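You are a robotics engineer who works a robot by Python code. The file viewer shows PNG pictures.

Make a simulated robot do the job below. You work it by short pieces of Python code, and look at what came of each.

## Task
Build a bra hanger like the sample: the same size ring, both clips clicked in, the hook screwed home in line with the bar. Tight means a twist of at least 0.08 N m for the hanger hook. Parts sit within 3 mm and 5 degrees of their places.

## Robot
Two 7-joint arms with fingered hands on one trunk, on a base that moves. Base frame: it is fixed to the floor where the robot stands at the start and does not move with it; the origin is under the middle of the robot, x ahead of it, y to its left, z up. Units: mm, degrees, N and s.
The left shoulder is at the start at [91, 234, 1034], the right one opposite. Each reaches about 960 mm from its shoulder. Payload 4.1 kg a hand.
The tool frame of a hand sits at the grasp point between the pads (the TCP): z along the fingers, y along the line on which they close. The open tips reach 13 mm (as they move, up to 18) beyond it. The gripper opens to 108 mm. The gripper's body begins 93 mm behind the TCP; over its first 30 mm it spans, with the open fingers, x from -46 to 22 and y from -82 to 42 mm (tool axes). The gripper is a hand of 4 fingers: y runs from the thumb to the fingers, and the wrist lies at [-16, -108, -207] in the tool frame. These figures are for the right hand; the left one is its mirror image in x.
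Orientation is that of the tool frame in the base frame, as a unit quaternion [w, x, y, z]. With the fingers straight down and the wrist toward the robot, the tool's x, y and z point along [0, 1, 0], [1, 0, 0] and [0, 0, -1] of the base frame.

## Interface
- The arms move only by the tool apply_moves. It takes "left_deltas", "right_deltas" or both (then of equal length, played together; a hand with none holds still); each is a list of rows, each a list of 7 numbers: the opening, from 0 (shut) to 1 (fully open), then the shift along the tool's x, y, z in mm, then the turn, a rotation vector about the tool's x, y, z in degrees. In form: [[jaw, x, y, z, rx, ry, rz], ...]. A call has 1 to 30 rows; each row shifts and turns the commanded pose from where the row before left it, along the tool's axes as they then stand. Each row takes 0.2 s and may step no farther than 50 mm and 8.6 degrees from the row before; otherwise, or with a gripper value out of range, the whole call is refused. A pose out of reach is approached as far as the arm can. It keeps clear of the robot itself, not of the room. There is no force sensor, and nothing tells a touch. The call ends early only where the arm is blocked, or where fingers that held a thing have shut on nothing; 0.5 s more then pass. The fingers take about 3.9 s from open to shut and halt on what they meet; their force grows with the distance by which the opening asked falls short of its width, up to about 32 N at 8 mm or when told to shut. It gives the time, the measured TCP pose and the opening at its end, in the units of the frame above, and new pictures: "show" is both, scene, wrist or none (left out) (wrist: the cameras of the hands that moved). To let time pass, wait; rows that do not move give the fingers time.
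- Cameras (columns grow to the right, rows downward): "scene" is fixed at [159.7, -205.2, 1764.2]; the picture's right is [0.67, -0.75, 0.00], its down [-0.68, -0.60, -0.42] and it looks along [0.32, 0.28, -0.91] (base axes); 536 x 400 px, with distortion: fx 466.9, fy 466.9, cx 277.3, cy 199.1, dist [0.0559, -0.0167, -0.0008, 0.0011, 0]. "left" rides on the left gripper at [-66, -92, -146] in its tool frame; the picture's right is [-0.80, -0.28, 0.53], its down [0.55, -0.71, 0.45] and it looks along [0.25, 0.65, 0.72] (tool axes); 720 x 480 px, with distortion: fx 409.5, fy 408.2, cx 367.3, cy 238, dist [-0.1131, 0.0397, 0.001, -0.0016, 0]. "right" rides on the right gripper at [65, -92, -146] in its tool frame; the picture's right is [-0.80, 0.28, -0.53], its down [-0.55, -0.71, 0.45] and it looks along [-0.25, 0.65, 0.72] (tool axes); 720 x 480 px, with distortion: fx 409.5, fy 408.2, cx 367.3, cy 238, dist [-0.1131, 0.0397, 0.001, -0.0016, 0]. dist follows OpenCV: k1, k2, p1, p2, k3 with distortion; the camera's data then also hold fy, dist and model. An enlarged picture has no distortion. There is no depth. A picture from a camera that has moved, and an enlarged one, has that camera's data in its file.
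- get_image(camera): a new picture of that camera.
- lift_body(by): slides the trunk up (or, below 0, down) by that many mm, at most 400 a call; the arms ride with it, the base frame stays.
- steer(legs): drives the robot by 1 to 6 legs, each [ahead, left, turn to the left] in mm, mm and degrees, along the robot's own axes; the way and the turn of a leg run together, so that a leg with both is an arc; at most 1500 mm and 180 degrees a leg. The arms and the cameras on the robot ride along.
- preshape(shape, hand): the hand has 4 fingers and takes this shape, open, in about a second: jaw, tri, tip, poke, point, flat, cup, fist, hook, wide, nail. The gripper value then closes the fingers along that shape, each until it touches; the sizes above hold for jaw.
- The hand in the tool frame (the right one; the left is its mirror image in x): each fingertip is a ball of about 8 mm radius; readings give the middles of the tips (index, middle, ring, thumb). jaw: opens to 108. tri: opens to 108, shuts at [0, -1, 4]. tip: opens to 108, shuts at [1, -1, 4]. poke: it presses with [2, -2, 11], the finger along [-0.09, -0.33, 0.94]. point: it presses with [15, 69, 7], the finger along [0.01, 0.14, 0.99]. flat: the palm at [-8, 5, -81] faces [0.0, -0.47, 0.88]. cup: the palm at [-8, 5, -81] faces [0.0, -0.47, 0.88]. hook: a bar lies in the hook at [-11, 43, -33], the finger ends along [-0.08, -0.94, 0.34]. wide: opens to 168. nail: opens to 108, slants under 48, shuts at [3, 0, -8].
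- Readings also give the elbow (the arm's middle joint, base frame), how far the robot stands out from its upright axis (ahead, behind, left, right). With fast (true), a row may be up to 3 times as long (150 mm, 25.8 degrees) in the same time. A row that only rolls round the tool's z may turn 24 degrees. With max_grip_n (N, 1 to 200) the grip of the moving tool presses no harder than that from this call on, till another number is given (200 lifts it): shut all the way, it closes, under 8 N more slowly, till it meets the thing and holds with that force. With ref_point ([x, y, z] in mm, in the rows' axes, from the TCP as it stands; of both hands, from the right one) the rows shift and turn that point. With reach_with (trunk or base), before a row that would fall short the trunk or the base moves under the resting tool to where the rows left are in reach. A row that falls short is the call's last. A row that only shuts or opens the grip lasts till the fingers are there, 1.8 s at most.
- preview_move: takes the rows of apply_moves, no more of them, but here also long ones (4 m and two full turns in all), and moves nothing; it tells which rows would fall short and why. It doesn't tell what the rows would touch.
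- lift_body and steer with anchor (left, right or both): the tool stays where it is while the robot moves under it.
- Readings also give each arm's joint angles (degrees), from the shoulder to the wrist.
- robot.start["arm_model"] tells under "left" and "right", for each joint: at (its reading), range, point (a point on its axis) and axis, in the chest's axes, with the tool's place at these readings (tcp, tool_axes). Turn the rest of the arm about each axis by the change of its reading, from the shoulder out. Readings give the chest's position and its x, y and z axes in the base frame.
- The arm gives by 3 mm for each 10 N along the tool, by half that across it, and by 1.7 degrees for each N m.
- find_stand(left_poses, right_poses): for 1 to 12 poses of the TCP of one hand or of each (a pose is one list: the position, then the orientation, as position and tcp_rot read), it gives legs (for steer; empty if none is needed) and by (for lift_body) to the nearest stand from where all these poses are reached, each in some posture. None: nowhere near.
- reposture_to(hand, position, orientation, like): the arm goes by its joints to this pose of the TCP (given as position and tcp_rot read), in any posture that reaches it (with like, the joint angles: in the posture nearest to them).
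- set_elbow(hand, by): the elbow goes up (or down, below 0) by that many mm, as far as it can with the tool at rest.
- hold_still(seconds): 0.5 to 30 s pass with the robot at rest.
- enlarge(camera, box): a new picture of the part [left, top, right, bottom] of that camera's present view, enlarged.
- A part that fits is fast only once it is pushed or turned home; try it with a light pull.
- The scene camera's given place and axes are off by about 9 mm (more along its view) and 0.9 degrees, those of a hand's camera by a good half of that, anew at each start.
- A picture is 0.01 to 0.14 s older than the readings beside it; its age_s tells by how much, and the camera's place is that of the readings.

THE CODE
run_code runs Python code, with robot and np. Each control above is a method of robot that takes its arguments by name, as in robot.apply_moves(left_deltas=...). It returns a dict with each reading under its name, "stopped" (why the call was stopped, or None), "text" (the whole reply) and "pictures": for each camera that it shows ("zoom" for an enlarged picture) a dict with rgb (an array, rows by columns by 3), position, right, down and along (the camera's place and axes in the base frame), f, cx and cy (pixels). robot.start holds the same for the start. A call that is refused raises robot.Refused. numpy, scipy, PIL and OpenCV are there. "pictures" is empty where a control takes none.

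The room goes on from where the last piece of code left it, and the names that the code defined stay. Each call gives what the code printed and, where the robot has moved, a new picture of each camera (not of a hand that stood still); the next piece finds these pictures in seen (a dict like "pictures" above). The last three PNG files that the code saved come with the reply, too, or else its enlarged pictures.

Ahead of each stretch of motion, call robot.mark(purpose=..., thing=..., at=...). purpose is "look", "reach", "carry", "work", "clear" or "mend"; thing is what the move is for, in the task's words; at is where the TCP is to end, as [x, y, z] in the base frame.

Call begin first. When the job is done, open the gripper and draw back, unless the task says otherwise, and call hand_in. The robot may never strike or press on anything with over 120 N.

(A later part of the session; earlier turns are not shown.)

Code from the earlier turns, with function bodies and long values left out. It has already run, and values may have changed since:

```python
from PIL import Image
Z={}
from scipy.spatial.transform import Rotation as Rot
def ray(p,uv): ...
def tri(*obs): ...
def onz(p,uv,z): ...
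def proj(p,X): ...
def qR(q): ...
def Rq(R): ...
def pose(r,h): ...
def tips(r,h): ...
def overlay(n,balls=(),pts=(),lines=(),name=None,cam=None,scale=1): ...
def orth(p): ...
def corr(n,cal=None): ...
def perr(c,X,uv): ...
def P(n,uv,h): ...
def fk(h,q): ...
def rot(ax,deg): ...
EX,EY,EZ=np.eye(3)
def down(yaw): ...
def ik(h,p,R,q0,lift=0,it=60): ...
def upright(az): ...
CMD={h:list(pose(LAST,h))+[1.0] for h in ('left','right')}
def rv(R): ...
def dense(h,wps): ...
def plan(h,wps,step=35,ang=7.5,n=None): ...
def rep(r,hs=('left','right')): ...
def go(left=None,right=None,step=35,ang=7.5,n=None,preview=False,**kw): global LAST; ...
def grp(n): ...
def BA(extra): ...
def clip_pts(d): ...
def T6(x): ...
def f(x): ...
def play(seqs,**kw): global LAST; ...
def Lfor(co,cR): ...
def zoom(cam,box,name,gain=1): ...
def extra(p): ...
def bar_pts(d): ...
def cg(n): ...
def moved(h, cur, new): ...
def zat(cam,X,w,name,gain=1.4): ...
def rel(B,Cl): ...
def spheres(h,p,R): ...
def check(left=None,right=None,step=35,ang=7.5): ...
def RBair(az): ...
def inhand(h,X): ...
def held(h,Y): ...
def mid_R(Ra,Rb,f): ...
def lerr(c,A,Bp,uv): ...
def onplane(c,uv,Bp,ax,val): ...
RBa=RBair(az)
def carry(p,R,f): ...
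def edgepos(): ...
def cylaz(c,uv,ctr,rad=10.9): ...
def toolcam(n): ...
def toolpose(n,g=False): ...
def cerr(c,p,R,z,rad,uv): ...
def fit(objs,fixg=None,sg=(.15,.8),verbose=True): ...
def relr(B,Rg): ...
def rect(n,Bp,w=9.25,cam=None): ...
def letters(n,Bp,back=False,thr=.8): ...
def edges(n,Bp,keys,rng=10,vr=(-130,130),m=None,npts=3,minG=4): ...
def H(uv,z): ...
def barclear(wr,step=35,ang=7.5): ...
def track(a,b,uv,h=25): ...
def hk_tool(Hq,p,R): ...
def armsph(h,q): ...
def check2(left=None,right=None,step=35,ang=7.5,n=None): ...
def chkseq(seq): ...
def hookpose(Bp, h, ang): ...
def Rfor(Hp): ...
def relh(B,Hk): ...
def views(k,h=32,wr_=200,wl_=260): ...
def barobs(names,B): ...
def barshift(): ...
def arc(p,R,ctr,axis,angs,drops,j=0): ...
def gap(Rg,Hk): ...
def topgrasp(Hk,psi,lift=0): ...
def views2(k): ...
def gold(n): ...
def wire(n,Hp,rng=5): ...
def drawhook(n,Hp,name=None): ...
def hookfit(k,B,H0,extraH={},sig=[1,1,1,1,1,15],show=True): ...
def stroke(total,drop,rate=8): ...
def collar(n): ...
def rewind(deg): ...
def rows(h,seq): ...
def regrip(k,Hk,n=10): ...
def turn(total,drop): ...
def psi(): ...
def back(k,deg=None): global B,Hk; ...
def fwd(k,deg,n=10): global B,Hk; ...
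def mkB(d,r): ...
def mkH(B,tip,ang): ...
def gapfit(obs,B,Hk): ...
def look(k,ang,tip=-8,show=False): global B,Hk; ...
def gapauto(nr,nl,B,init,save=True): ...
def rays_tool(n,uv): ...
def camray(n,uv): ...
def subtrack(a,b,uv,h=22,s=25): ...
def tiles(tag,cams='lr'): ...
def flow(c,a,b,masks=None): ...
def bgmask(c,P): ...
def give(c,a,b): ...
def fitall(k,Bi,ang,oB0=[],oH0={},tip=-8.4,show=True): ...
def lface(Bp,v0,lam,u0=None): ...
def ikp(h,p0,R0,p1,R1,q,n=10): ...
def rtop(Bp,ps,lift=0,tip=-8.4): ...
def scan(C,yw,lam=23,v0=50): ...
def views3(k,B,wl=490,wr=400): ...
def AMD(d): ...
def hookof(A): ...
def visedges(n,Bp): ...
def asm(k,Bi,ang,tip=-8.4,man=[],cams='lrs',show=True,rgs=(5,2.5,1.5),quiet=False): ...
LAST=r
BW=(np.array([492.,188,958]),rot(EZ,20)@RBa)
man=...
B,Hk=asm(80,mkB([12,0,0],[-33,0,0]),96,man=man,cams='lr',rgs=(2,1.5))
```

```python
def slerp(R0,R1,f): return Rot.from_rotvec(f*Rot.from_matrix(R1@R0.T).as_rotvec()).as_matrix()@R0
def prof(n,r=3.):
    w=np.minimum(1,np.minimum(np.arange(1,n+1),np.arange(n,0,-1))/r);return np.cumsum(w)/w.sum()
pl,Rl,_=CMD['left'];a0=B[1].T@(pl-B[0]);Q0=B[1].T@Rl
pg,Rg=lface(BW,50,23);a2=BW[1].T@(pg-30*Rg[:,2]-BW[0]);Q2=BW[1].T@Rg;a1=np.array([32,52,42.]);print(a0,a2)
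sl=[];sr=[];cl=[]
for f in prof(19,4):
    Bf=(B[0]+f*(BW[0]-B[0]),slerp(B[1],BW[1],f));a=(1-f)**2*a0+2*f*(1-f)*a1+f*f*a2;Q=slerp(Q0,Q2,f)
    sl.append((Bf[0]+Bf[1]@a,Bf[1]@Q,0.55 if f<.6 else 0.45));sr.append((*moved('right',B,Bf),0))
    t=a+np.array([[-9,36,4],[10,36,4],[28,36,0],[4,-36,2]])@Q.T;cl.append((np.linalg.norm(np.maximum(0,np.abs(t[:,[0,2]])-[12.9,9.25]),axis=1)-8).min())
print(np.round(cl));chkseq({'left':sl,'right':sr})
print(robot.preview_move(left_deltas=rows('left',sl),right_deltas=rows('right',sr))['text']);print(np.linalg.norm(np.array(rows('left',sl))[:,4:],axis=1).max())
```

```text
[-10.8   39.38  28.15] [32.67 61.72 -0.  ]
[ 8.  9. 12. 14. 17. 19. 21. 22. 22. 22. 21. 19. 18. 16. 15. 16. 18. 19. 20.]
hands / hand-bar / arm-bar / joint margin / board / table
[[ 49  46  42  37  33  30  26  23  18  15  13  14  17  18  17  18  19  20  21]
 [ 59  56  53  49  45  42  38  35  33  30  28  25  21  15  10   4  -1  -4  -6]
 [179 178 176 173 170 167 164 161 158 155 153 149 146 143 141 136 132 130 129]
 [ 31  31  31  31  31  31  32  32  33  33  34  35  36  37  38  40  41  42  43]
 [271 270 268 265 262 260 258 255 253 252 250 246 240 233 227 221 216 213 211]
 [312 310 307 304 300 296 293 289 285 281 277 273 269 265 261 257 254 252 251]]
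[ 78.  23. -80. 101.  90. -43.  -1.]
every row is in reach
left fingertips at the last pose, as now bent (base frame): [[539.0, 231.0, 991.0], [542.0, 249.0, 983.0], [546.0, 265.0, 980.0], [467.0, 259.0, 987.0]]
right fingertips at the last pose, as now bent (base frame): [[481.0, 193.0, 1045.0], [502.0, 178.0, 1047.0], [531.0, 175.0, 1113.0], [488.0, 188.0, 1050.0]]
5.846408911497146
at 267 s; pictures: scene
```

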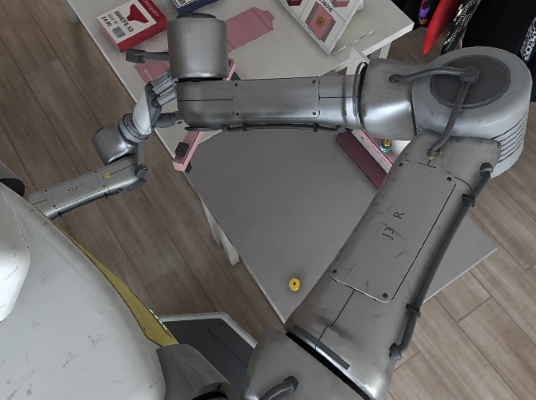

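```python
a1=np.array([28,70,42.]);sl=[];sr=[]
for f in prof(18,4):
    Bf=(B[0]+f*(BW[0]-B[0]),slerp(B[1],BW[1],f));a=(1-f)**2*a0+2*f*(1-f)*a1+f*f*a2;Q=slerp(Q0,Q2,f)
    sl.append((Bf[0]+Bf[1]@a,Bf[1]@Q,0.55 if f<.6 else 0.45));sr.append((*moved('right',B,Bf),0))
chkseq({'left':sl,'right':sr})
r=play({'left':sl,'right':sr})
BN0=BW
views3(81,BW,wl=520,wr=480)
```

```text
hands / hand-bar / arm-bar / joint margin / board / table
[[ 49  46  43  39  36  33  30  26  23  21  21  23  24  22  21  20  20  21]
 [ 59  56  53  49  45  42  39  36  33  30  28  23  16  10   4  -1  -4  -6]
 [179 178 177 175 173 170 167 164 161 158 154 150 147 143 137 133 130 129]
 [ 31  31  31  31  31  31  32  32  33  34  35  36  37  38  40  41  42  43]
 [271 270 267 265 262 259 257 255 252 251 248 242 235 228 222 217 213 211]
 [312 310 307 303 299 295 291 287 283 279 275 271 266 262 258 254 252 251]]
[ 79.  23. -80. 101.  90. -42.  -1.]
t 271.4 stopped None
left [504.2 248.6 990.7] err [0.21 0.05 0.03] [-0.14 -0.41  0.2 ] w 49.5 tips [[-8.5, 31.6, 3.4], [10.3, 33.3, 4.1], [26.5, 33.1, 0.5], [3.0, -32.2, 3.2]] q [11.6, 67.3, -38.2, 131.2, 39.9, -45.8, 59.3] el [149.2, 578.7, 1195.5]
right [ 492.8  184.3 1049.2] err [0.76 0.94 5.02] [-0.07 -0.09 -0.45] w 0.0 tips [[11.0, 11.2, 5.8], [-11.2, -8.8, -2.2], [-26.5, -4.5, -71.3], [3.1, 4.9, 0.3]] q [115.5, 13.2, -133.1, 100.6, 65.3, 18.9, 49.9] el [443.8, -142.1, 1503.2]
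at 275 s; pictures: scene, right, left, r_81.png, l_81.png, s_81.png
```

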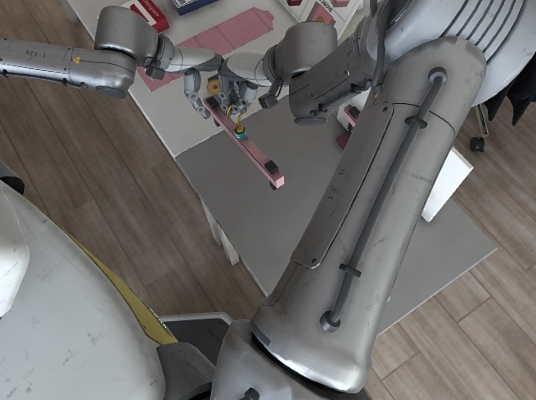

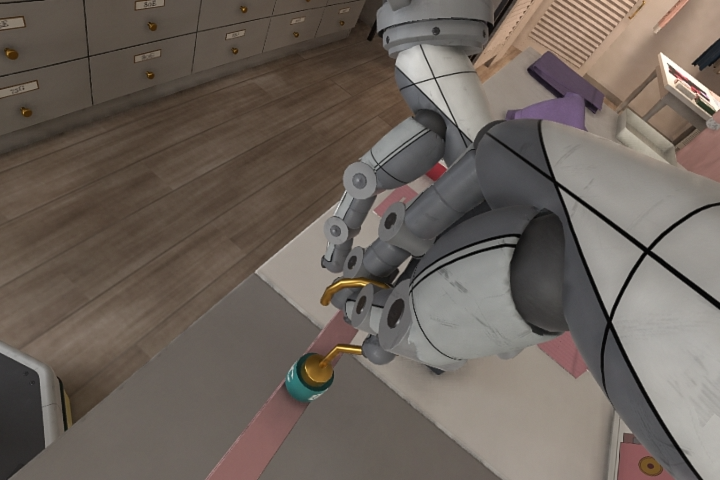

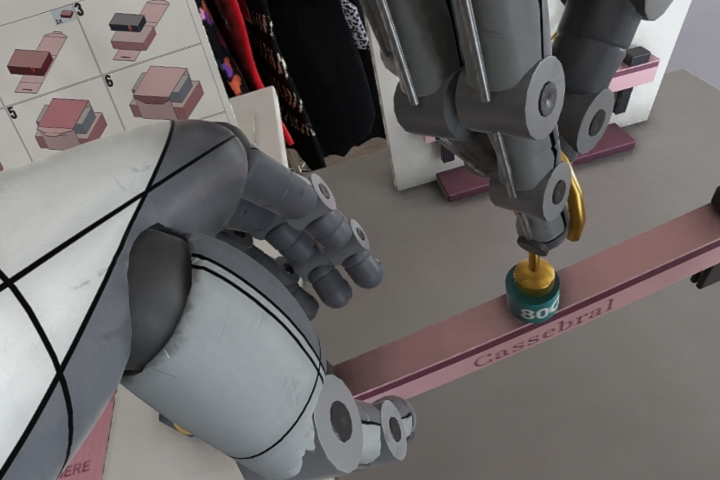

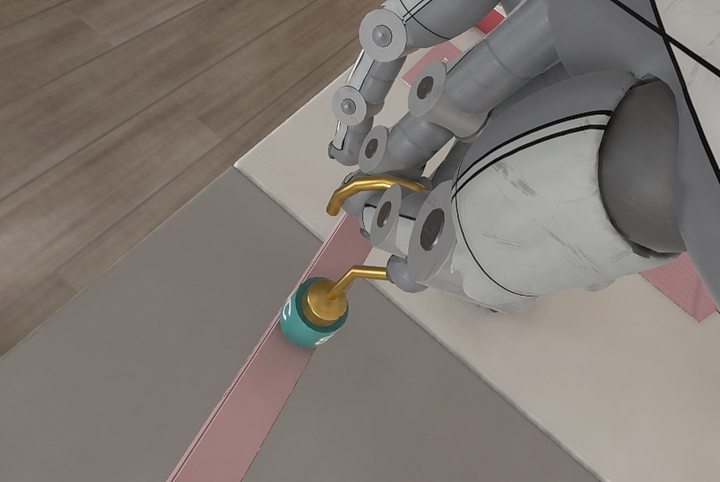

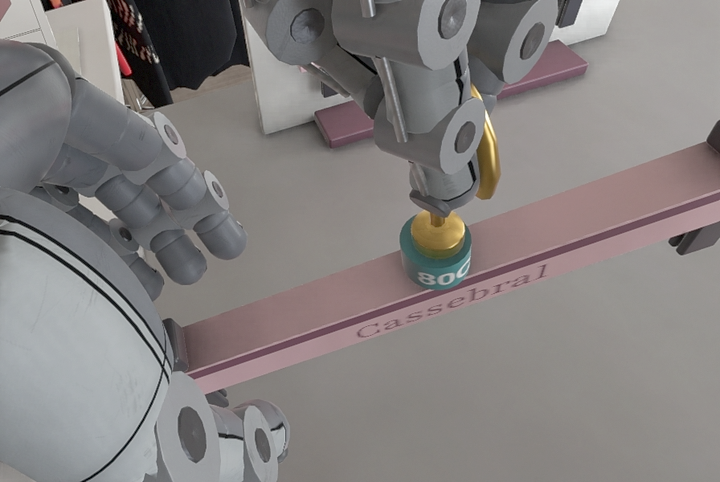

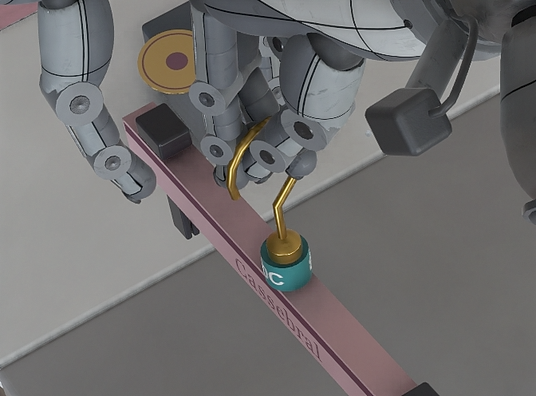

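```python
views3(82,BW,wl=520,wr=480)
print([subtrack('l_81','l_82',uv)[0] for uv in ((440,275),(380,325))])
man=[('s_82',{'Lft':(123,119),'Lbt':(152,102),'elb':(277,209),'end':(235,197)}),('r_82',{'end':(331,211),'elb':(355,271),'cone':(331,296),('Lbt','Rbt'):[(242,480)]}),
     ('l_82',{'end':(485,194),('Lbt','Rbt'):[(186,326),(700,143)],('Lfb','Rfb'):[(210,392),(660,240)]})]
B,Hk=asm(82,BW,96,man=man,rgs=(2.5,1.5))
```

```text
[(np.float32(443.03897), np.float32(292.8586)), (np.float32(565.5006), np.float32(272.87894))]
  resid s_82 Lft [-0.77  0.03]
  resid s_82 Lbt [ 0.6  -0.15]
  resid s_82 elb [-0.8  -1.46]
  resid s_82 end [-0.3   0.95]
  resid r_82 end [-0.05 -1.13]
  resid r_82 elb [-0.45 -0.16]
  resid r_82 ('Lbt', 'Rbt') [4.03]
  resid l_82 end [ 2.06 -0.31]
  resid l_82 ('Lfb', 'Rfb') [0.58 0.05]
  resid l_82 ('k9', 'k10') [0.55]
  resid l_82 ('Lfb', 'Rfb') [ 3.74  1.47 -1.86]
  resid l_82 ('Lbt', 'Rbt') [-0.16 -1.68 -3.24]
  resid r_82 ('Lfb', 'Rfb') [ 0.16 -0.27 -0.85]
  resid s_82 ('k10', 'end') [0.56]
  groups {'l[ 412.2  262.2 1151.3]': array([-4.09,  0.  , -2.8 , -5.86, -0.98, -0.56]), 'r[ 455.2   80.9 1197.9]': array([-0.26,  0.39, -0.08, -0.59, -0.08,  0.29])}
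[5, 7, 6] bar vs nominal [ -3.9  -11.54   0.5 ] [-1.16  1.73  8.08] ANGLE, tip [98.33 -6.78]
  left tips in obj [[43.5, 67.0, -21.5], [37.7, 85.0, -21.6], [36.8, 101.5, -20.1], [42.0, 73.0, 43.0]]
  right tips in obj [[14.2, -4.5, 85.3], [-10.7, 13.8, 86.9], [-34.1, 20.0, 153.6], [5.1, 1.7, 88.6]]
  loop top in tool [ -0.8    8.45 -12.35] axis [ 0.1   0.19 -0.98] lag 5.8 psi 92.1
at 276 s; pictures: ov_l.png, ov_r.png, ov_s.png
```

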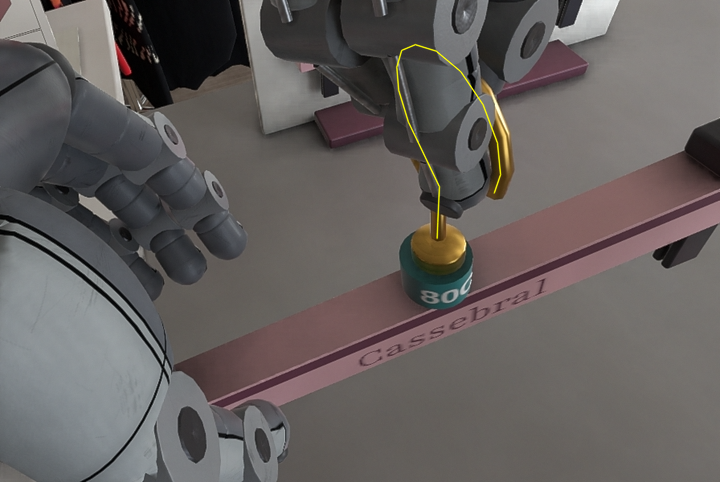

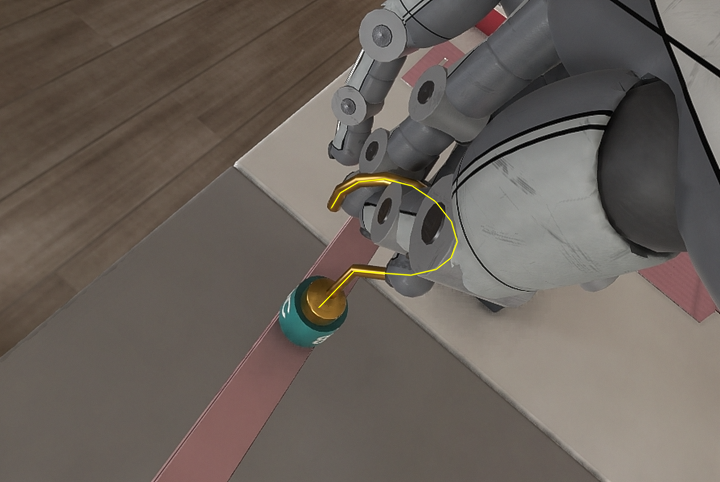

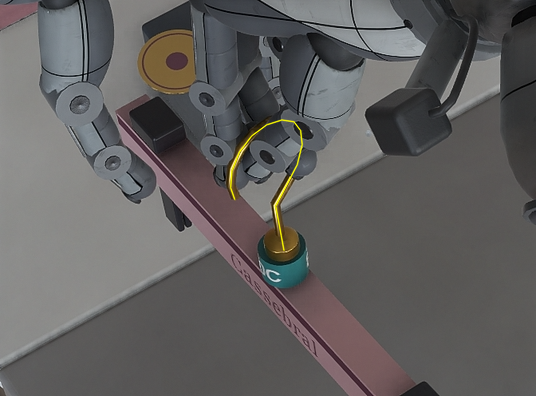

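```python
views3(83,BW,wl=520,wr=480)
print([subtrack('l_82','l_83',uv)[0] for uv in ((440,290),(380,352))],subtrack('s_82','s_83',(150,125))[0])
man=[('s_83',{'Lft':(116,112),'Lbt':(145,94),'elb':(275,207),'end':(234,197)}),('r_83',{'end':(333,207),'elb':(354,270),'cone':(331,296)}),
     ('l_83',{'end':(496,195),('Lbt','Rbt'):[(176,364),(684,152)],('Lfb','Rfb'):[(284,406),(650,252)]})]
B,Hk=asm(83,B,96,man=man,rgs=(2.5,1.5))
```

```text
[(np.float32(440.00464), np.float32(289.99432)), (np.float32(379.9984), np.float32(351.99658))] (np.float32(149.99274), np.float32(125.002655))
  resid s_83 Lft [-0.96 -0.02]
  resid s_83 Lbt [0.46 0.21]
  resid s_83 elb [-0.07 -1.32]
  resid r_83 end [-0.62 -0.26]
  resid r_83 cone [-0.16 -0.64]
  resid l_83 ('Lbt', 'Rbt') [-0.09 -0.79]
  resid l_83 ('Lfb', 'Rfb') [-0.61  0.04]
  resid s_83 ('k7', 'k8') [-0.46]
  groups {'l[ 412.2  262.2 1151.3]': array([-0.14,  0.04,  0.1 , -1.49,  0.45,  0.51]), 'r[ 455.2   80.9 1197.9]': array([-0.02,  0.08, -0.17, -0.09, -0.67, -1.15])}
[10, 7, 6] bar vs nominal [  2.03 -12.37   2.35] [-0.49  2.24  6.72] ANGLE, tip [96.94 -7.61]
  left tips in obj [[40.6, 61.7, -32.5], [34.7, 79.6, -34.3], [33.6, 96.1, -34.0], [34.6, 72.3, 31.2]]
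  right tips in obj [[13.8, -7.3, 81.6], [-11.5, 10.4, 83.8], [-34.8, 14.7, 150.6], [4.6, -1.4, 85.1]]
  loop top in tool [  0.51   5.67 -16.26] axis [ 0.11  0.17 -0.98] lag 6.8 psi 92.1
at 276 s; pictures: ov_l.png, ov_r.png, ov_s.png
```

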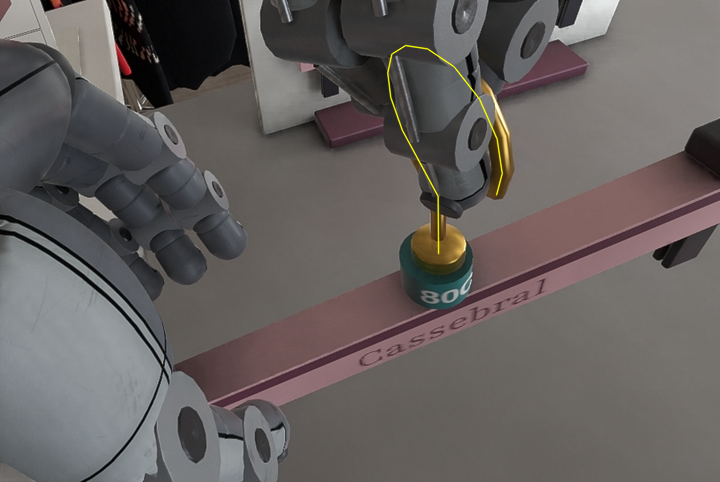

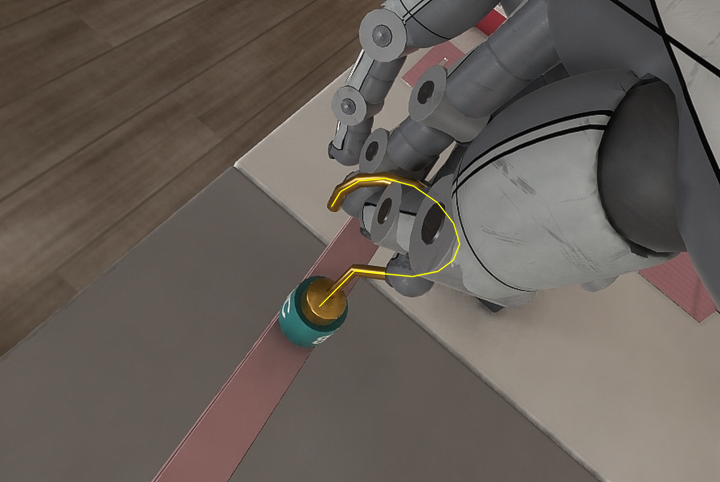

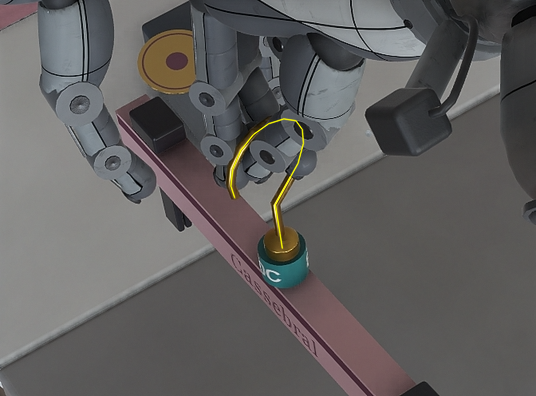

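```python
def toward(h,n,pg,Rg):
    p,R=toolpose(n,True);return CMD[h][0]+(pg-p),(Rg@R.T)@CMD[h][1]
pn,Rn=toward('left','l_83',*lface(B,48,23))
robot.mark(purpose='reach',thing='bar',at=[float(x) for x in pn])
check2(left=[(pn,Rn,0.32)],step=10)
go(left=[(pn,Rn,0.32)],step=10)
views3(84,B,wl=520,wr=480);B,Hk=asm(84,B,96,rgs=(4,2.5,1.5))
```

```text
hands / hand-bar / arm-bar / joint margin / board / table
[[ 19  18  18  18  19]
 [ -1   5  13  19  24]
 [106 106 107 108 109]
 [ 15  16  17  17  18]
 [211 211 208 206 204]
 [251 251 251 251 251]]
[ 110.   16. -129.   97.   44.   16.   67.]
t 277.8 stopped None
left [498.1 223.  958.7] err [ 1.55 -0.03  0.02] [-0.36  0.01  0.05] w 33.0 tips [[-8.2, 25.1, 5.1], [10.1, 24.4, 4.1], [26.7, 24.9, 0.2], [2.8, -26.9, 2.5]] q [12.4, 64.5, -41.6, 127.3, 44.8, -40.9, 57.6] el [155.9, 574.3, 1177.8]
  groups {'l[ 419.6  255.  1123.2]': array([-0.23, -0.01,  0.05, -0.87,  1.67, -0.11]), 'r[ 455.3   80.9 1197.9]': array([ 0.01,  0.03, -0.09,  0.24, -0.76, -0.74])}
[11, 7, 6] bar vs nominal [  0.53 -12.88   2.43] [-0.54  2.26  6.92] ANGLE, tip [96.64 -5.74]
  left tips in obj [[4.3, 39.5, -25.5], [-1.9, 56.8, -24.7], [-4.7, 73.6, -25.1], [2.9, 50.5, 26.6]]
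  right tips in obj [[14.2, -6.3, 81.0], [-10.1, 9.2, 82.7], [-36.1, 13.8, 149.7], [4.5, -1.9, 84.7]]
  loop top in tool [  0.74   5.34 -16.71] axis [ 0.11  0.17 -0.98] lag 7.2 psi 92.1
at 278 s; pictures: scene, left, ov_l.png, ov_r.png, ov_s.png
```

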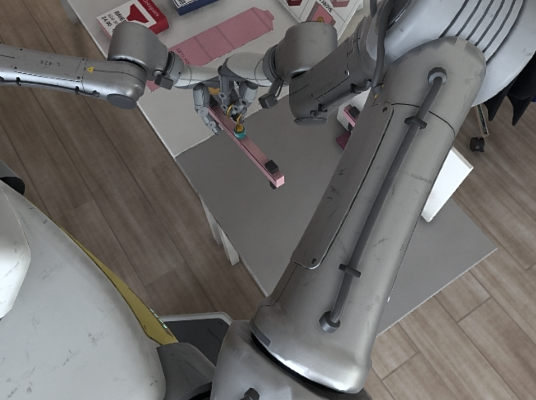

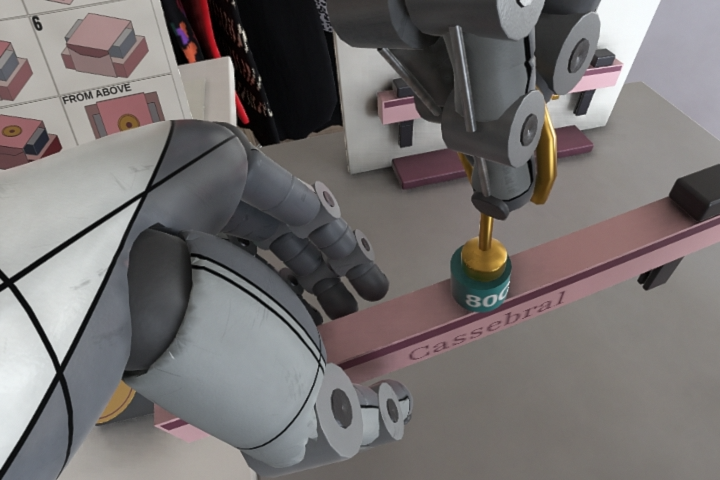

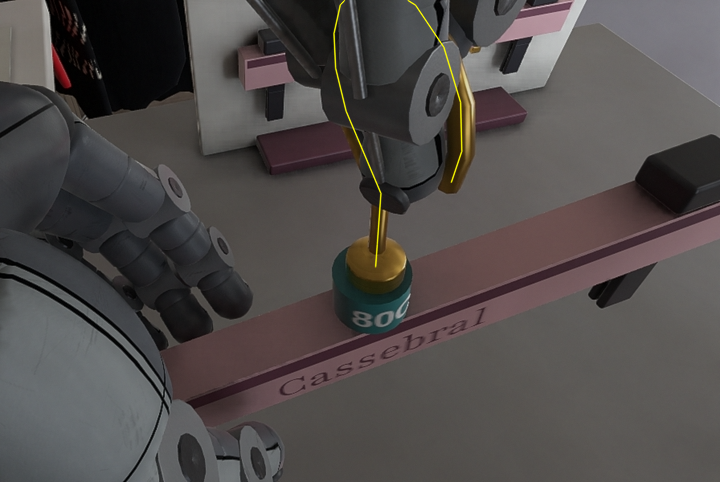

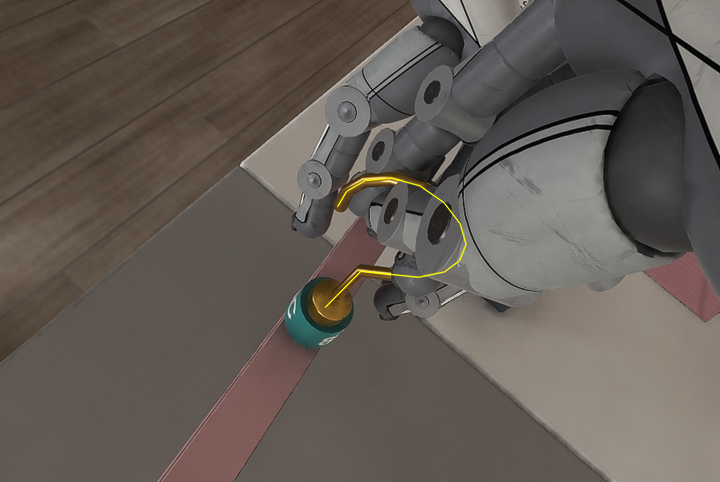

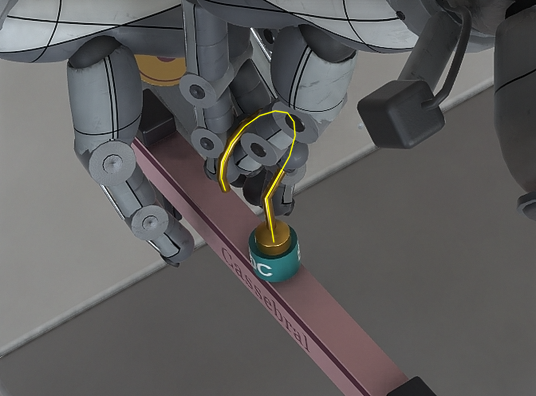

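```python
pl,Rl,_=CMD['left'];pn=pl+B[1]@[0.6,0,0]
r=play({'left':[(pn,Rl,0.2),(pn,Rl,0)]},max_grip_n=200)
views3(85,B,wl=520,wr=480);B,Hk=asm(85,B,96,rgs=(4,2.5,1.5))
```

```text
t 280.3 stopped None
left [496.3 221.8 959.4] err [-0.29 -1.3   0.12] [-0.35  0.05  0.21] w 8.9 tips [[-8.9, 10.6, 3.3], [10.3, 10.5, 4.0], [26.3, 11.5, -0.5], [0.5, -17.3, 3.5]] q [12.3, 64.4, -41.6, 127.5, 44.5, -41.1, 57.9] el [156.5, 572.5, 1177.5]
  resid s_85 ('elb', 'k1') [-0.13 -0.62]
  resid s_85 ('k7', 'k8') [-0.55]
  resid s_85 ('k9', 'k10') [-0.5]
  groups {'l[ 417.9  254.8 1123.3]': array([-0.2 ,  0.08,  0.02, -0.99,  0.54,  0.13]), 'r[ 454.9   81.5 1197.2]': array([-0.05,  0.05, -0.2 , -0.02, -0.42, -0.88])}
[11, 6, 5] bar vs nominal [  2.04 -15.25   3.96] [0.89 2.19 8.1 ] ANGLE, tip [103.75  -6.12]
  left tips in obj [[6.6, 40.1, -13.0], [-1.2, 57.7, -13.2], [-3.0, 74.2, -14.5], [3.3, 49.4, 14.8]]
  right tips in obj [[13.5, -4.2, 80.7], [-10.9, 10.1, 81.2], [-35.5, 20.0, 148.1], [2.5, -4.3, 84.2]]
  loop top in tool [  3.04   5.43 -17.84] axis [ 0.1   0.19 -0.98] lag -1.3 psi 92.1
at 280 s; pictures: scene, left, ov_l.png, ov_r.png, ov_s.png
```

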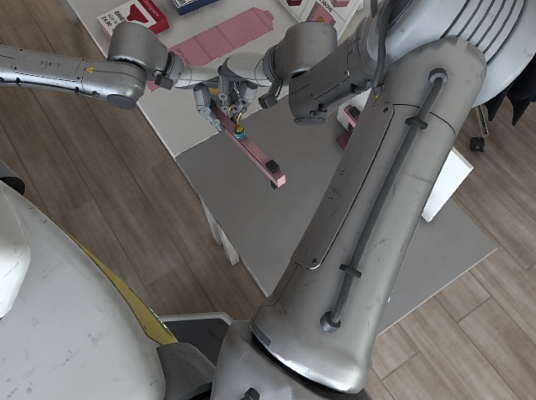

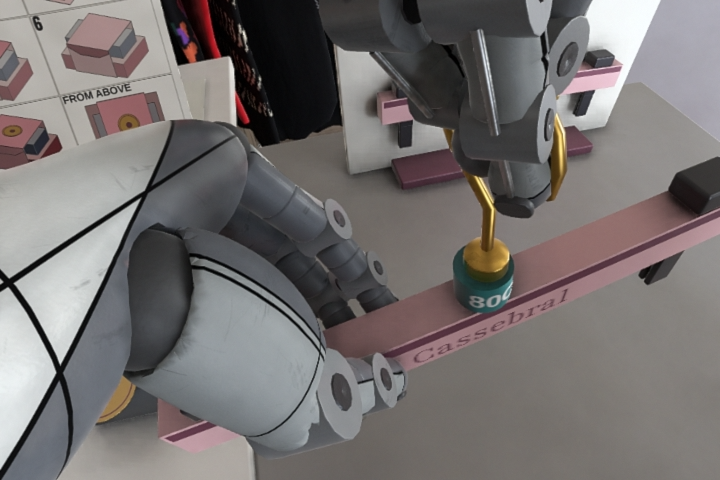

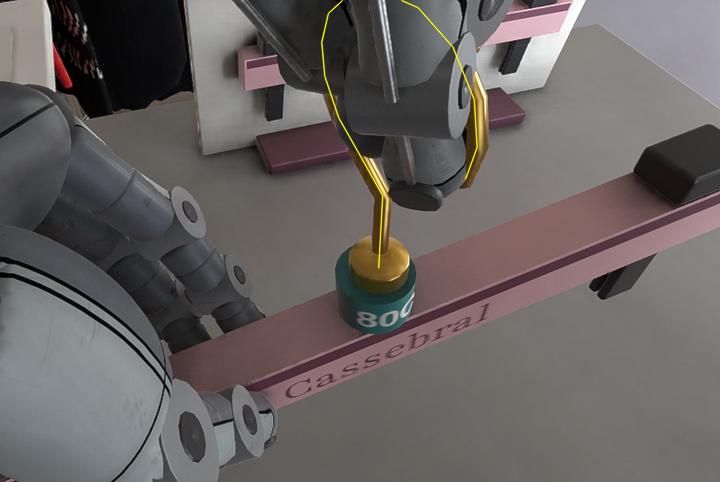

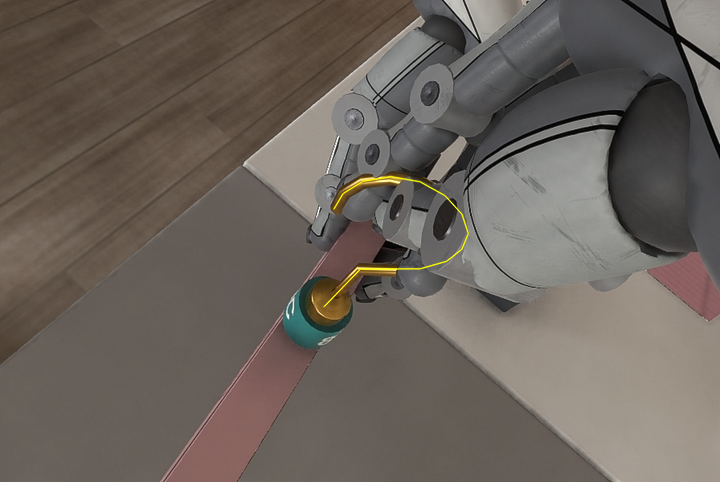

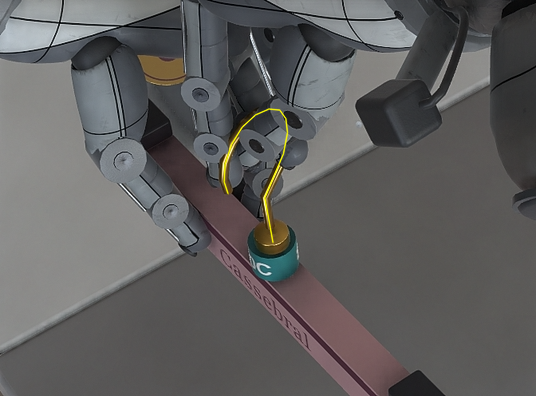

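```python
pr,Rr,_=CMD['right']
robot.mark(purpose='mend',thing='hook',at=[float(x) for x in rtop(BW,90)[0]])
r=play({'right':[(pr,Rr,0.25)]})
views3(86,B,wl=620,wr=480);B,Hk=asm(86,B,103,rgs=(5,2.5,1.5))
```

```text
t 282.2 stopped None
right [ 491.2  183.8 1050. ] err [-0.84  0.44  5.82] [ 0.05  0.03 -0.34] w 26.0 tips [[8.9, 21.0, 4.1], [-8.8, 21.2, 3.4], [-26.5, -7.2, -59.4], [-0.8, -22.5, 3.6]] q [115.6, 13.2, -133.1, 100.6, 65.3, 19.0, 50.0] el [443.6, -144.3, 1504.7]
  resid r_86 ('Lfb', 'Rfb') [0.92 0.73 0.41]
  resid r_86 ('Lbt', 'Rbt') [-0.92 -1.03 -1.18]
  resid s_86 ('cone', 'elb') [0.69 0.53]
  groups {'l[ 417.8  255.2 1122.9]': array([-0.02, -0.14,  0.14, -0.74, -0.01,  0.78]), 'r[ 455.3   81.8 1198.8]': array([-0.04, -0.09,  0.05,  0.6 ,  0.9 , -2.6 ])}
[15, 7, 9] bar vs nominal [ -1.81 -14.52   1.2 ] [2.   3.96 5.56] ANGLE, tip [102.48  -5.59]
  left tips in obj [[7.0, 39.5, -12.5], [0.2, 55.7, -12.9], [-2.8, 74.2, -12.9], [3.9, 49.5, 15.5]]
  right tips in obj [[12.5, -21.8, 87.0], [-5.2, -21.8, 86.2], [-27.7, 15.6, 142.4], [3.7, 21.4, 80.4]]
  loop top in tool [ -2.45   1.72 -14.12] axis [ 0.09  0.14 -0.99] lag -1.2 psi 92.1
at 282 s; pictures: scene, right, ov_l.png, ov_r.png, ov_s.png
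```

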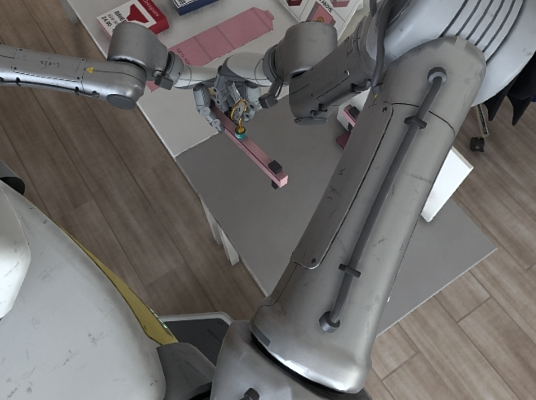

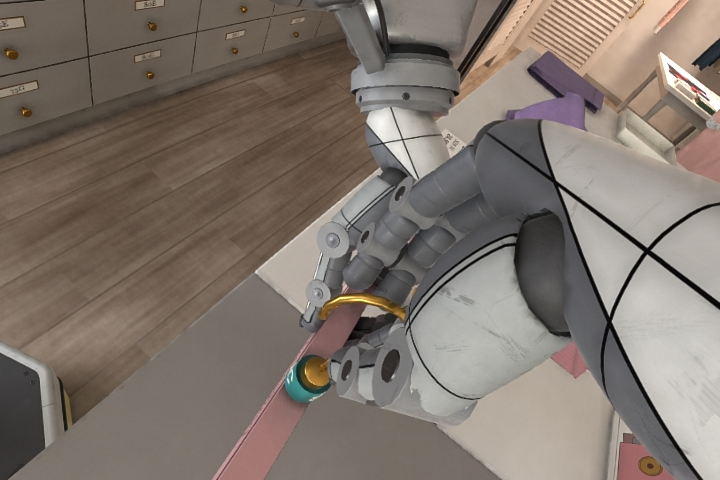

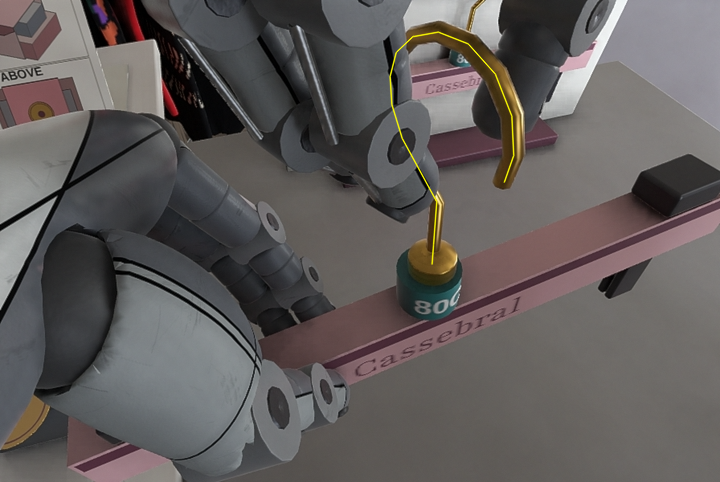

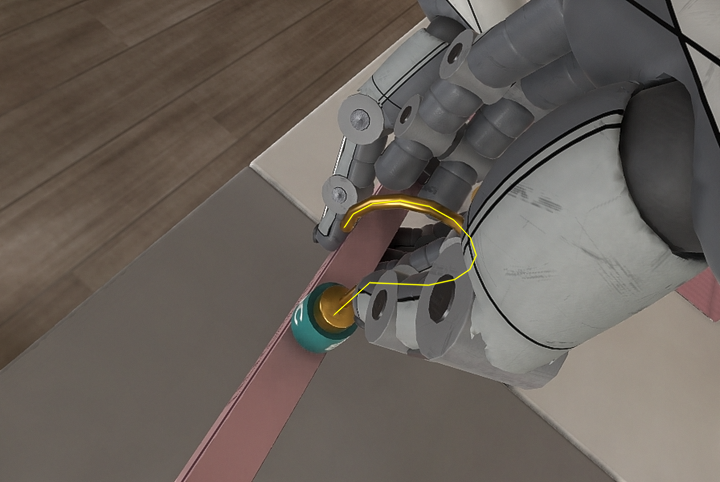

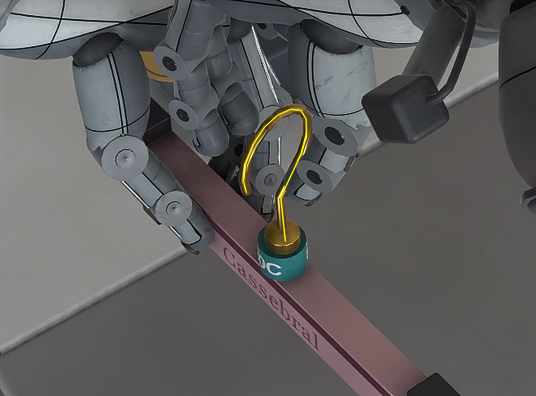

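```python
print(rv(toolpose('l_75')[1]@toolpose('l_76')[1].T),rv(toolpose('r_75')[1]@toolpose('r_76')[1].T))
TIP=[-8.2]
_AMD=AMD
def AMD(d): return _AMD([d[0],TIP[0]+0.4*np.tanh(d[1])])
def hookof(A):
    a=np.radians(A[2][0]);x=np.array([0,np.cos(a),np.sin(a)]);z=np.array([1.,0,0]);return (A[0]+A[1]@[12.9+TIP[0]+0.4*np.tanh(A[2][1]),0,0],A[1]@np.stack([x,np.cross(z,x),z],1))
B,Hk=asm(86,B,103,tip=0,rgs=(3,2,1.5),show=False)
pR,RR=toolpose('r_86',True);a0=Hk[1].T@(pR-Hk[0]);Q0=Hk[1].T@RR;pg,Rg=topgrasp(Hk,92,0);a2=Hk[1].T@(pg-Hk[0]);Q2=Hk[1].T@Rg
sl=[];sr=[]
for f in prof(7,2.5):
    Bf=(B[0]+f*(BW[0]-B[0]),slerp(B[1],BW[1],f),B[2]);Hf=hookof(Bf)
    sl.append((*moved('left',B,Bf),0));sr.append((*toward('right','r_86',Hf[0]+Hf[1]@(a0+f*(a2-a0)),Hf[1]@slerp(Q0,Q2,f)),0.2))
chkseq({'left':sl,'right':sr})
p,R,_=sr[-1]
for tot in (-95,120):
    sq=sr+arc(p,R,p,-R[:,2],-tot*np.arange(1,16)/15,np.zeros(15));print(tot,robot.preview_move(right_deltas=rows('right',sq))['text'][:400])
```

```text
[-0.23  0.37 -0.05] [-0.02 -0.06  0.05]
  resid r_86 ('Lfb', 'Rfb') [0.81 0.87 1.  ]
  resid r_86 ('Lbt', 'Rbt') [-1.27 -1.25 -1.09]
  groups {'l[ 417.8  255.2 1122.9]': array([ 0.1 , -0.23,  0.05, -1.12,  0.04,  0.56]), 'r[ 455.3   81.8 1198.8]': array([-0.04, -0.07,  0.15,  0.76,  1.02, -2.59])}
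[15, 7, 9] bar vs nominal [  0.28 -13.31   1.48] [2.39 4.43 5.  ] ANGLE, tip [101.53   9.74]
  left tips in obj [[5.0, 38.9, -13.4], [-1.9, 55.0, -14.0], [-5.1, 73.5, -14.2], [1.5, 49.0, 14.5]]
  right tips in obj [[12.8, -21.6, 86.8], [-4.9, -21.7, 86.0], [-27.4, 14.9, 142.7], [3.7, 21.6, 80.6]]
  loop top in tool [ -2.68   1.68 -14.11] axis [ 0.09  0.13 -0.99] lag -0.7 psi 92.1
hands / hand-bar / arm-bar / joint margin / board / table
[[ 19  19  20  21  22  23  24]
 [ 24  27  31  34  38  40  42]
 [113 117 122 128 134 139 142]
 [ 15  17  19  21  23  24  26]
 [214 219 225 230 236 240 242]
 [253 256 260 263 266 268 270]]
[ 112.   18. -121.  106.   56.   -3.   52.]
-95 every row is in reach
right fingertips at the last pose, as now bent (base frame): [[471.0, 179.0, 1062.0], [469.0, 196.0, 1062.0], [495.0, 217.0, 1126.0], [513.0, 193.0, 1063.0]]
120 every row is in reach
right fingertips at the last pose, as now bent (base frame): [[514.0, 187.0, 1062.0], [505.0, 171.0, 1062.0], [471.0, 170.0, 1126.0], [471.0, 199.0, 1063.0]]
at 282 s; pictures: scene
```

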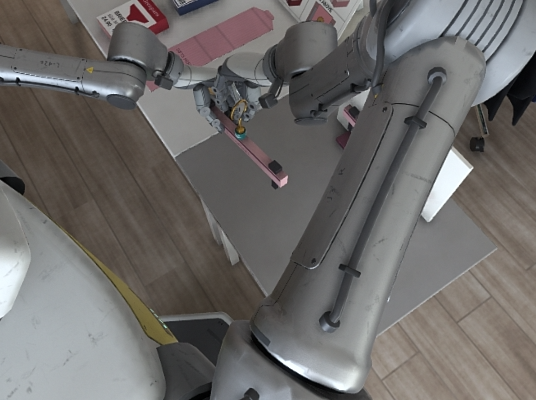

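```python
r=play({'left':sl,'right':sr})
def AMD(d): return _AMD([d[0],TIP[0]])
def hookof(A):
    a=np.radians(A[2][0]);x=np.array([0,np.cos(a),np.sin(a)]);z=np.array([1.,0,0]);return (A[0]+A[1]@[12.9+TIP[0],0,0],A[1]@np.stack([x,np.cross(z,x),z],1))
TIP[0]=-7.8
def see(k,ang,**kw):
    global B,Hk
    zat('right',BW[0]+BW[1]@[60,0,0],440,'r_%s'%k,1.4);zoom('left',[150,0,720,380],'l_%s'%k,1.5);zoom('scene',[175,80,315,195],'s_%s'%k,1.2)
    B,Hk=asm(k,B,ang,tip=0,**kw)
B=BW
see(87,102)
```

```text
t 284.8 stopped None
left [501.7 233.  963.9] err [-0.62 -2.25  0.65] [-0.16 -0.15  0.17] w 8.2 tips [[-8.4, 11.2, 4.8], [11.0, 11.1, 3.9], [27.2, 9.8, -0.4], [0.5, -17.3, 3.5]] q [11.1, 65.2, -41.1, 128.2, 39.5, -40.4, 55.1] el [150.1, 575.9, 1180.1]
right [ 491.1  189.4 1066.7] err [-0.43 -0.48  5.  ] [ 0.23 -0.1  -0.22] w 20.9 tips [[9.2, 18.2, 4.6], [-9.0, 19.5, 2.9], [-26.5, -7.2, -59.4], [-1.1, -18.8, 3.4]] q [109.9, 20.0, -117.9, 107.3, 61.6, -7.2, 44.0] el [455.8, -187.9, 1485.8]
  resid r_87 ('Lfb', 'Rfb') [1.41 1.34 1.13]
  resid r_87 ('Lbt', 'Rbt') [-1.25 -1.28 -1.3 ]
  resid s_87 ('cone', 'elb') [0.46]
  groups {'l[ 408.4  258.6 1120.7]': array([ 0.03, -0.25,  0.07, -1.99,  1.41,  0.18]), 'r[ 426.7   98.4 1211.6]': array([-0.03, -0.21,  0.12, -0.01,  0.08, -2.16])}
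[16, 11, 7] bar vs nominal [-0.83  0.4   1.17] [ 0.49 -0.4  -0.6 ] ANGLE, tip [101.5  -42.43]
  left tips in obj [[5.0, 38.5, -13.4], [-2.5, 56.4, -14.6], [-5.5, 72.9, -14.4], [1.5, 48.8, 14.4]]
  right tips in obj [[7.5, -19.5, 99.3], [-10.7, -20.8, 100.8], [-28.6, 5.3, 163.3], [-2.7, 17.5, 100.8]]
  loop top in tool [ 1.62 -1.31  2.84] axis [ 0.01 -0.01 -1.  ] lag -0.1 psi 90.9
at 285 s; pictures: scene, right, left, ov_l.png, ov_r.png, ov_s.png
```

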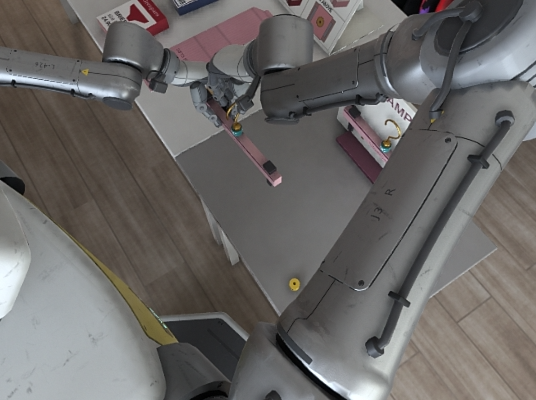

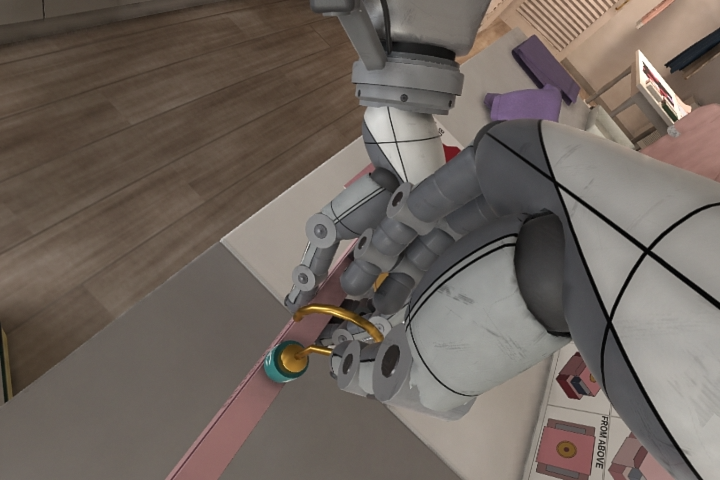

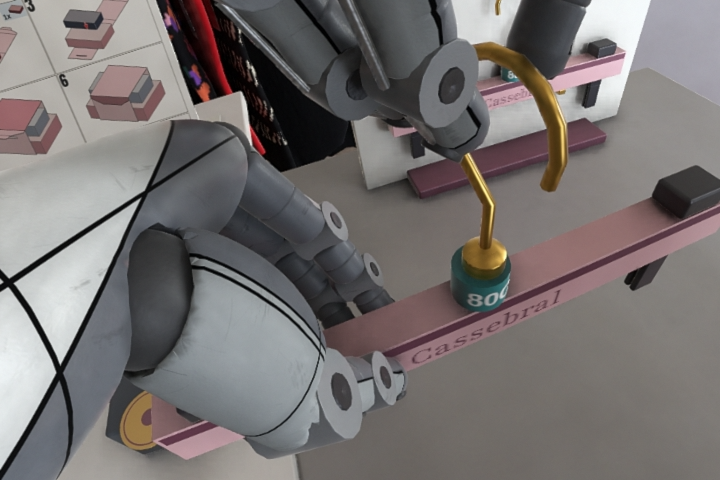

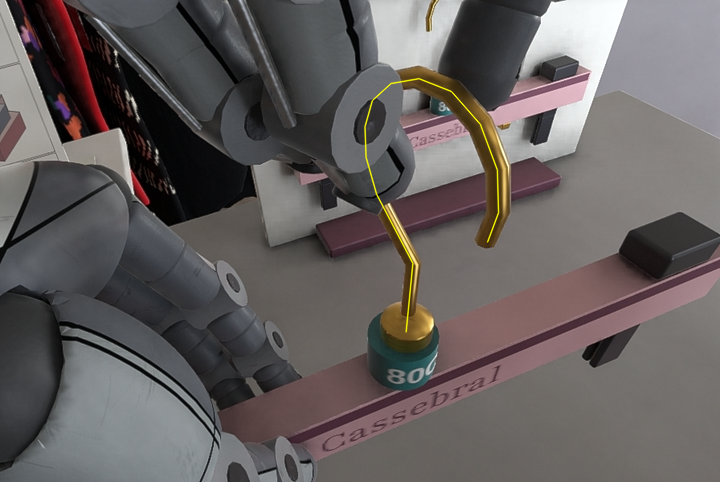

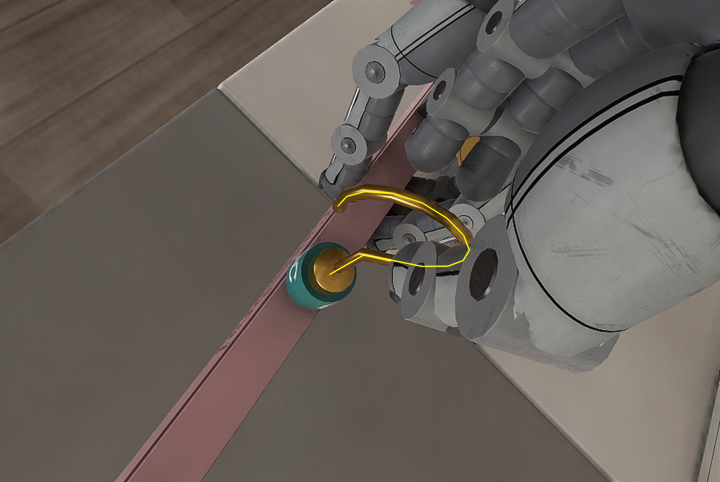

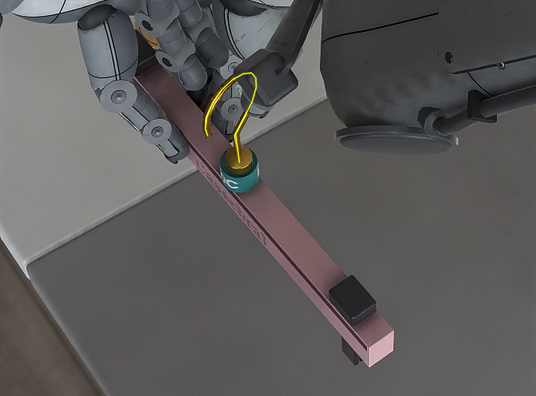

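```python
TL=[[0,0,240,160],[160,0,340,120],[480,0,720,160],[230,80,410,200],[340,100,520,220]]
tiles('C','l');zoom('left',[400,150,720,370],'l_refC',1.5);B_C=B
def grip(k,n,tgt=(0.4,-0.1,3.7),fs=((.5,.7),(1,1))):
    global AX
    p,R=toolpose('r_%s'%k,True);d=R.T@(Hk[0]+Hk[1]@[0,0,101.2]-p)-tgt;o=R.T@Hk[1][:,0];a=np.degrees(np.arctan(o[1]/o[0]));print('grip',d,round(a,1))
    assert np.abs(d[:2]).max()<7 and -4<d[2]<22 and abs(a)<16
    pr,Rr,j=CMD['right'];pn=pr+Rr@d;Rn=Rr@rot(EZ,a);AX=np.array([tgt[0],-0.5,0])
    return play({'right':[(pr+Rr@(d*[g,g,f]),Rr@rot(EZ,a*g),0.18) for f,g in fs]+[(pn,Rn,0)]},max_grip_n=n)
def twist(deg,rate=5,drop=0):
    pr,Rr,_=CMD['right'];f=prof(int(np.ceil(abs(deg)/rate))+2)
    return play({'right':arc(pr,Rr,pr+Rr@AX,-Rr[:,2],-deg*f,drop*f)})
robot.mark(purpose='work',thing='hook',at=[float(x) for x in CMD['right'][0]])
grip(87,17,(-2.5,0,3.9))
twist(27)
see(88,93);tiles('D','l');zoom('left',[400,150,720,370],'l_refD',1.5)
```

```text
grip [ 4.12 -1.31 -1.06] -0.1
t 287.0 stopped None
right [ 487.   188.6 1065.4] err [-0.43  0.09  2.64] [ 0.35 -0.1  -0.36] w 0.1 tips [[10.1, 6.1, 4.9], [-9.8, 6.0, 3.4], [-27.7, -7.2, -64.3], [1.5, -6.9, 2.9]] q [108.8, 20.6, -116.8, 108.2, 60.4, -8.7, 44.5] el [458.0, -193.5, 1484.8]
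t 289.1 stopped None
right [ 486.8  188.6 1063.3] err [-1.11 -1.    0.55] [-0.11  0.2  -0.4 ] w 0.1 tips [[9.7, 2.9, 4.1], [-9.6, 5.8, 4.3], [-26.4, -5.0, -70.5], [2.1, -3.8, 0.9]] q [94.6, 23.2, -102.2, 113.8, 42.7, -41.4, 72.4] el [475.7, -233.8, 1397.2]
  resid l_88 ('k8', 'k9') [0.93]
  groups {'l[ 408.2  259.8 1122.3]': array([ 0.03, -0.15,  0.01, -2.2 ,  0.15, -0.11]), 'r[ 386.5  136.9 1209.5]': array([-0.02, -0.03,  0.01,  0.25, -0.39, -0.55])}
[14, 12, 3] bar vs nominal [4.13 0.07 2.44] [-1.13 -0.08  1.52] ANGLE, tip [96.56  1.02]
  left tips in obj [[4.2, 39.0, -13.8], [-3.0, 56.2, -14.4], [-7.0, 73.8, -14.3], [1.0, 48.7, 14.3]]
  right tips in obj [[11.5, -3.8, 92.0], [-7.6, 0.3, 91.8], [-19.4, 17.9, 166.2], [6.8, 5.2, 95.0]]
  loop top in tool [-2.37  3.6  -5.14] axis [ 0.01  0.02 -1.  ] lag -20.5 psi 64.0
at 289 s; pictures: scene, right, ov_r.png, ov_s.png, l_refD.png
```

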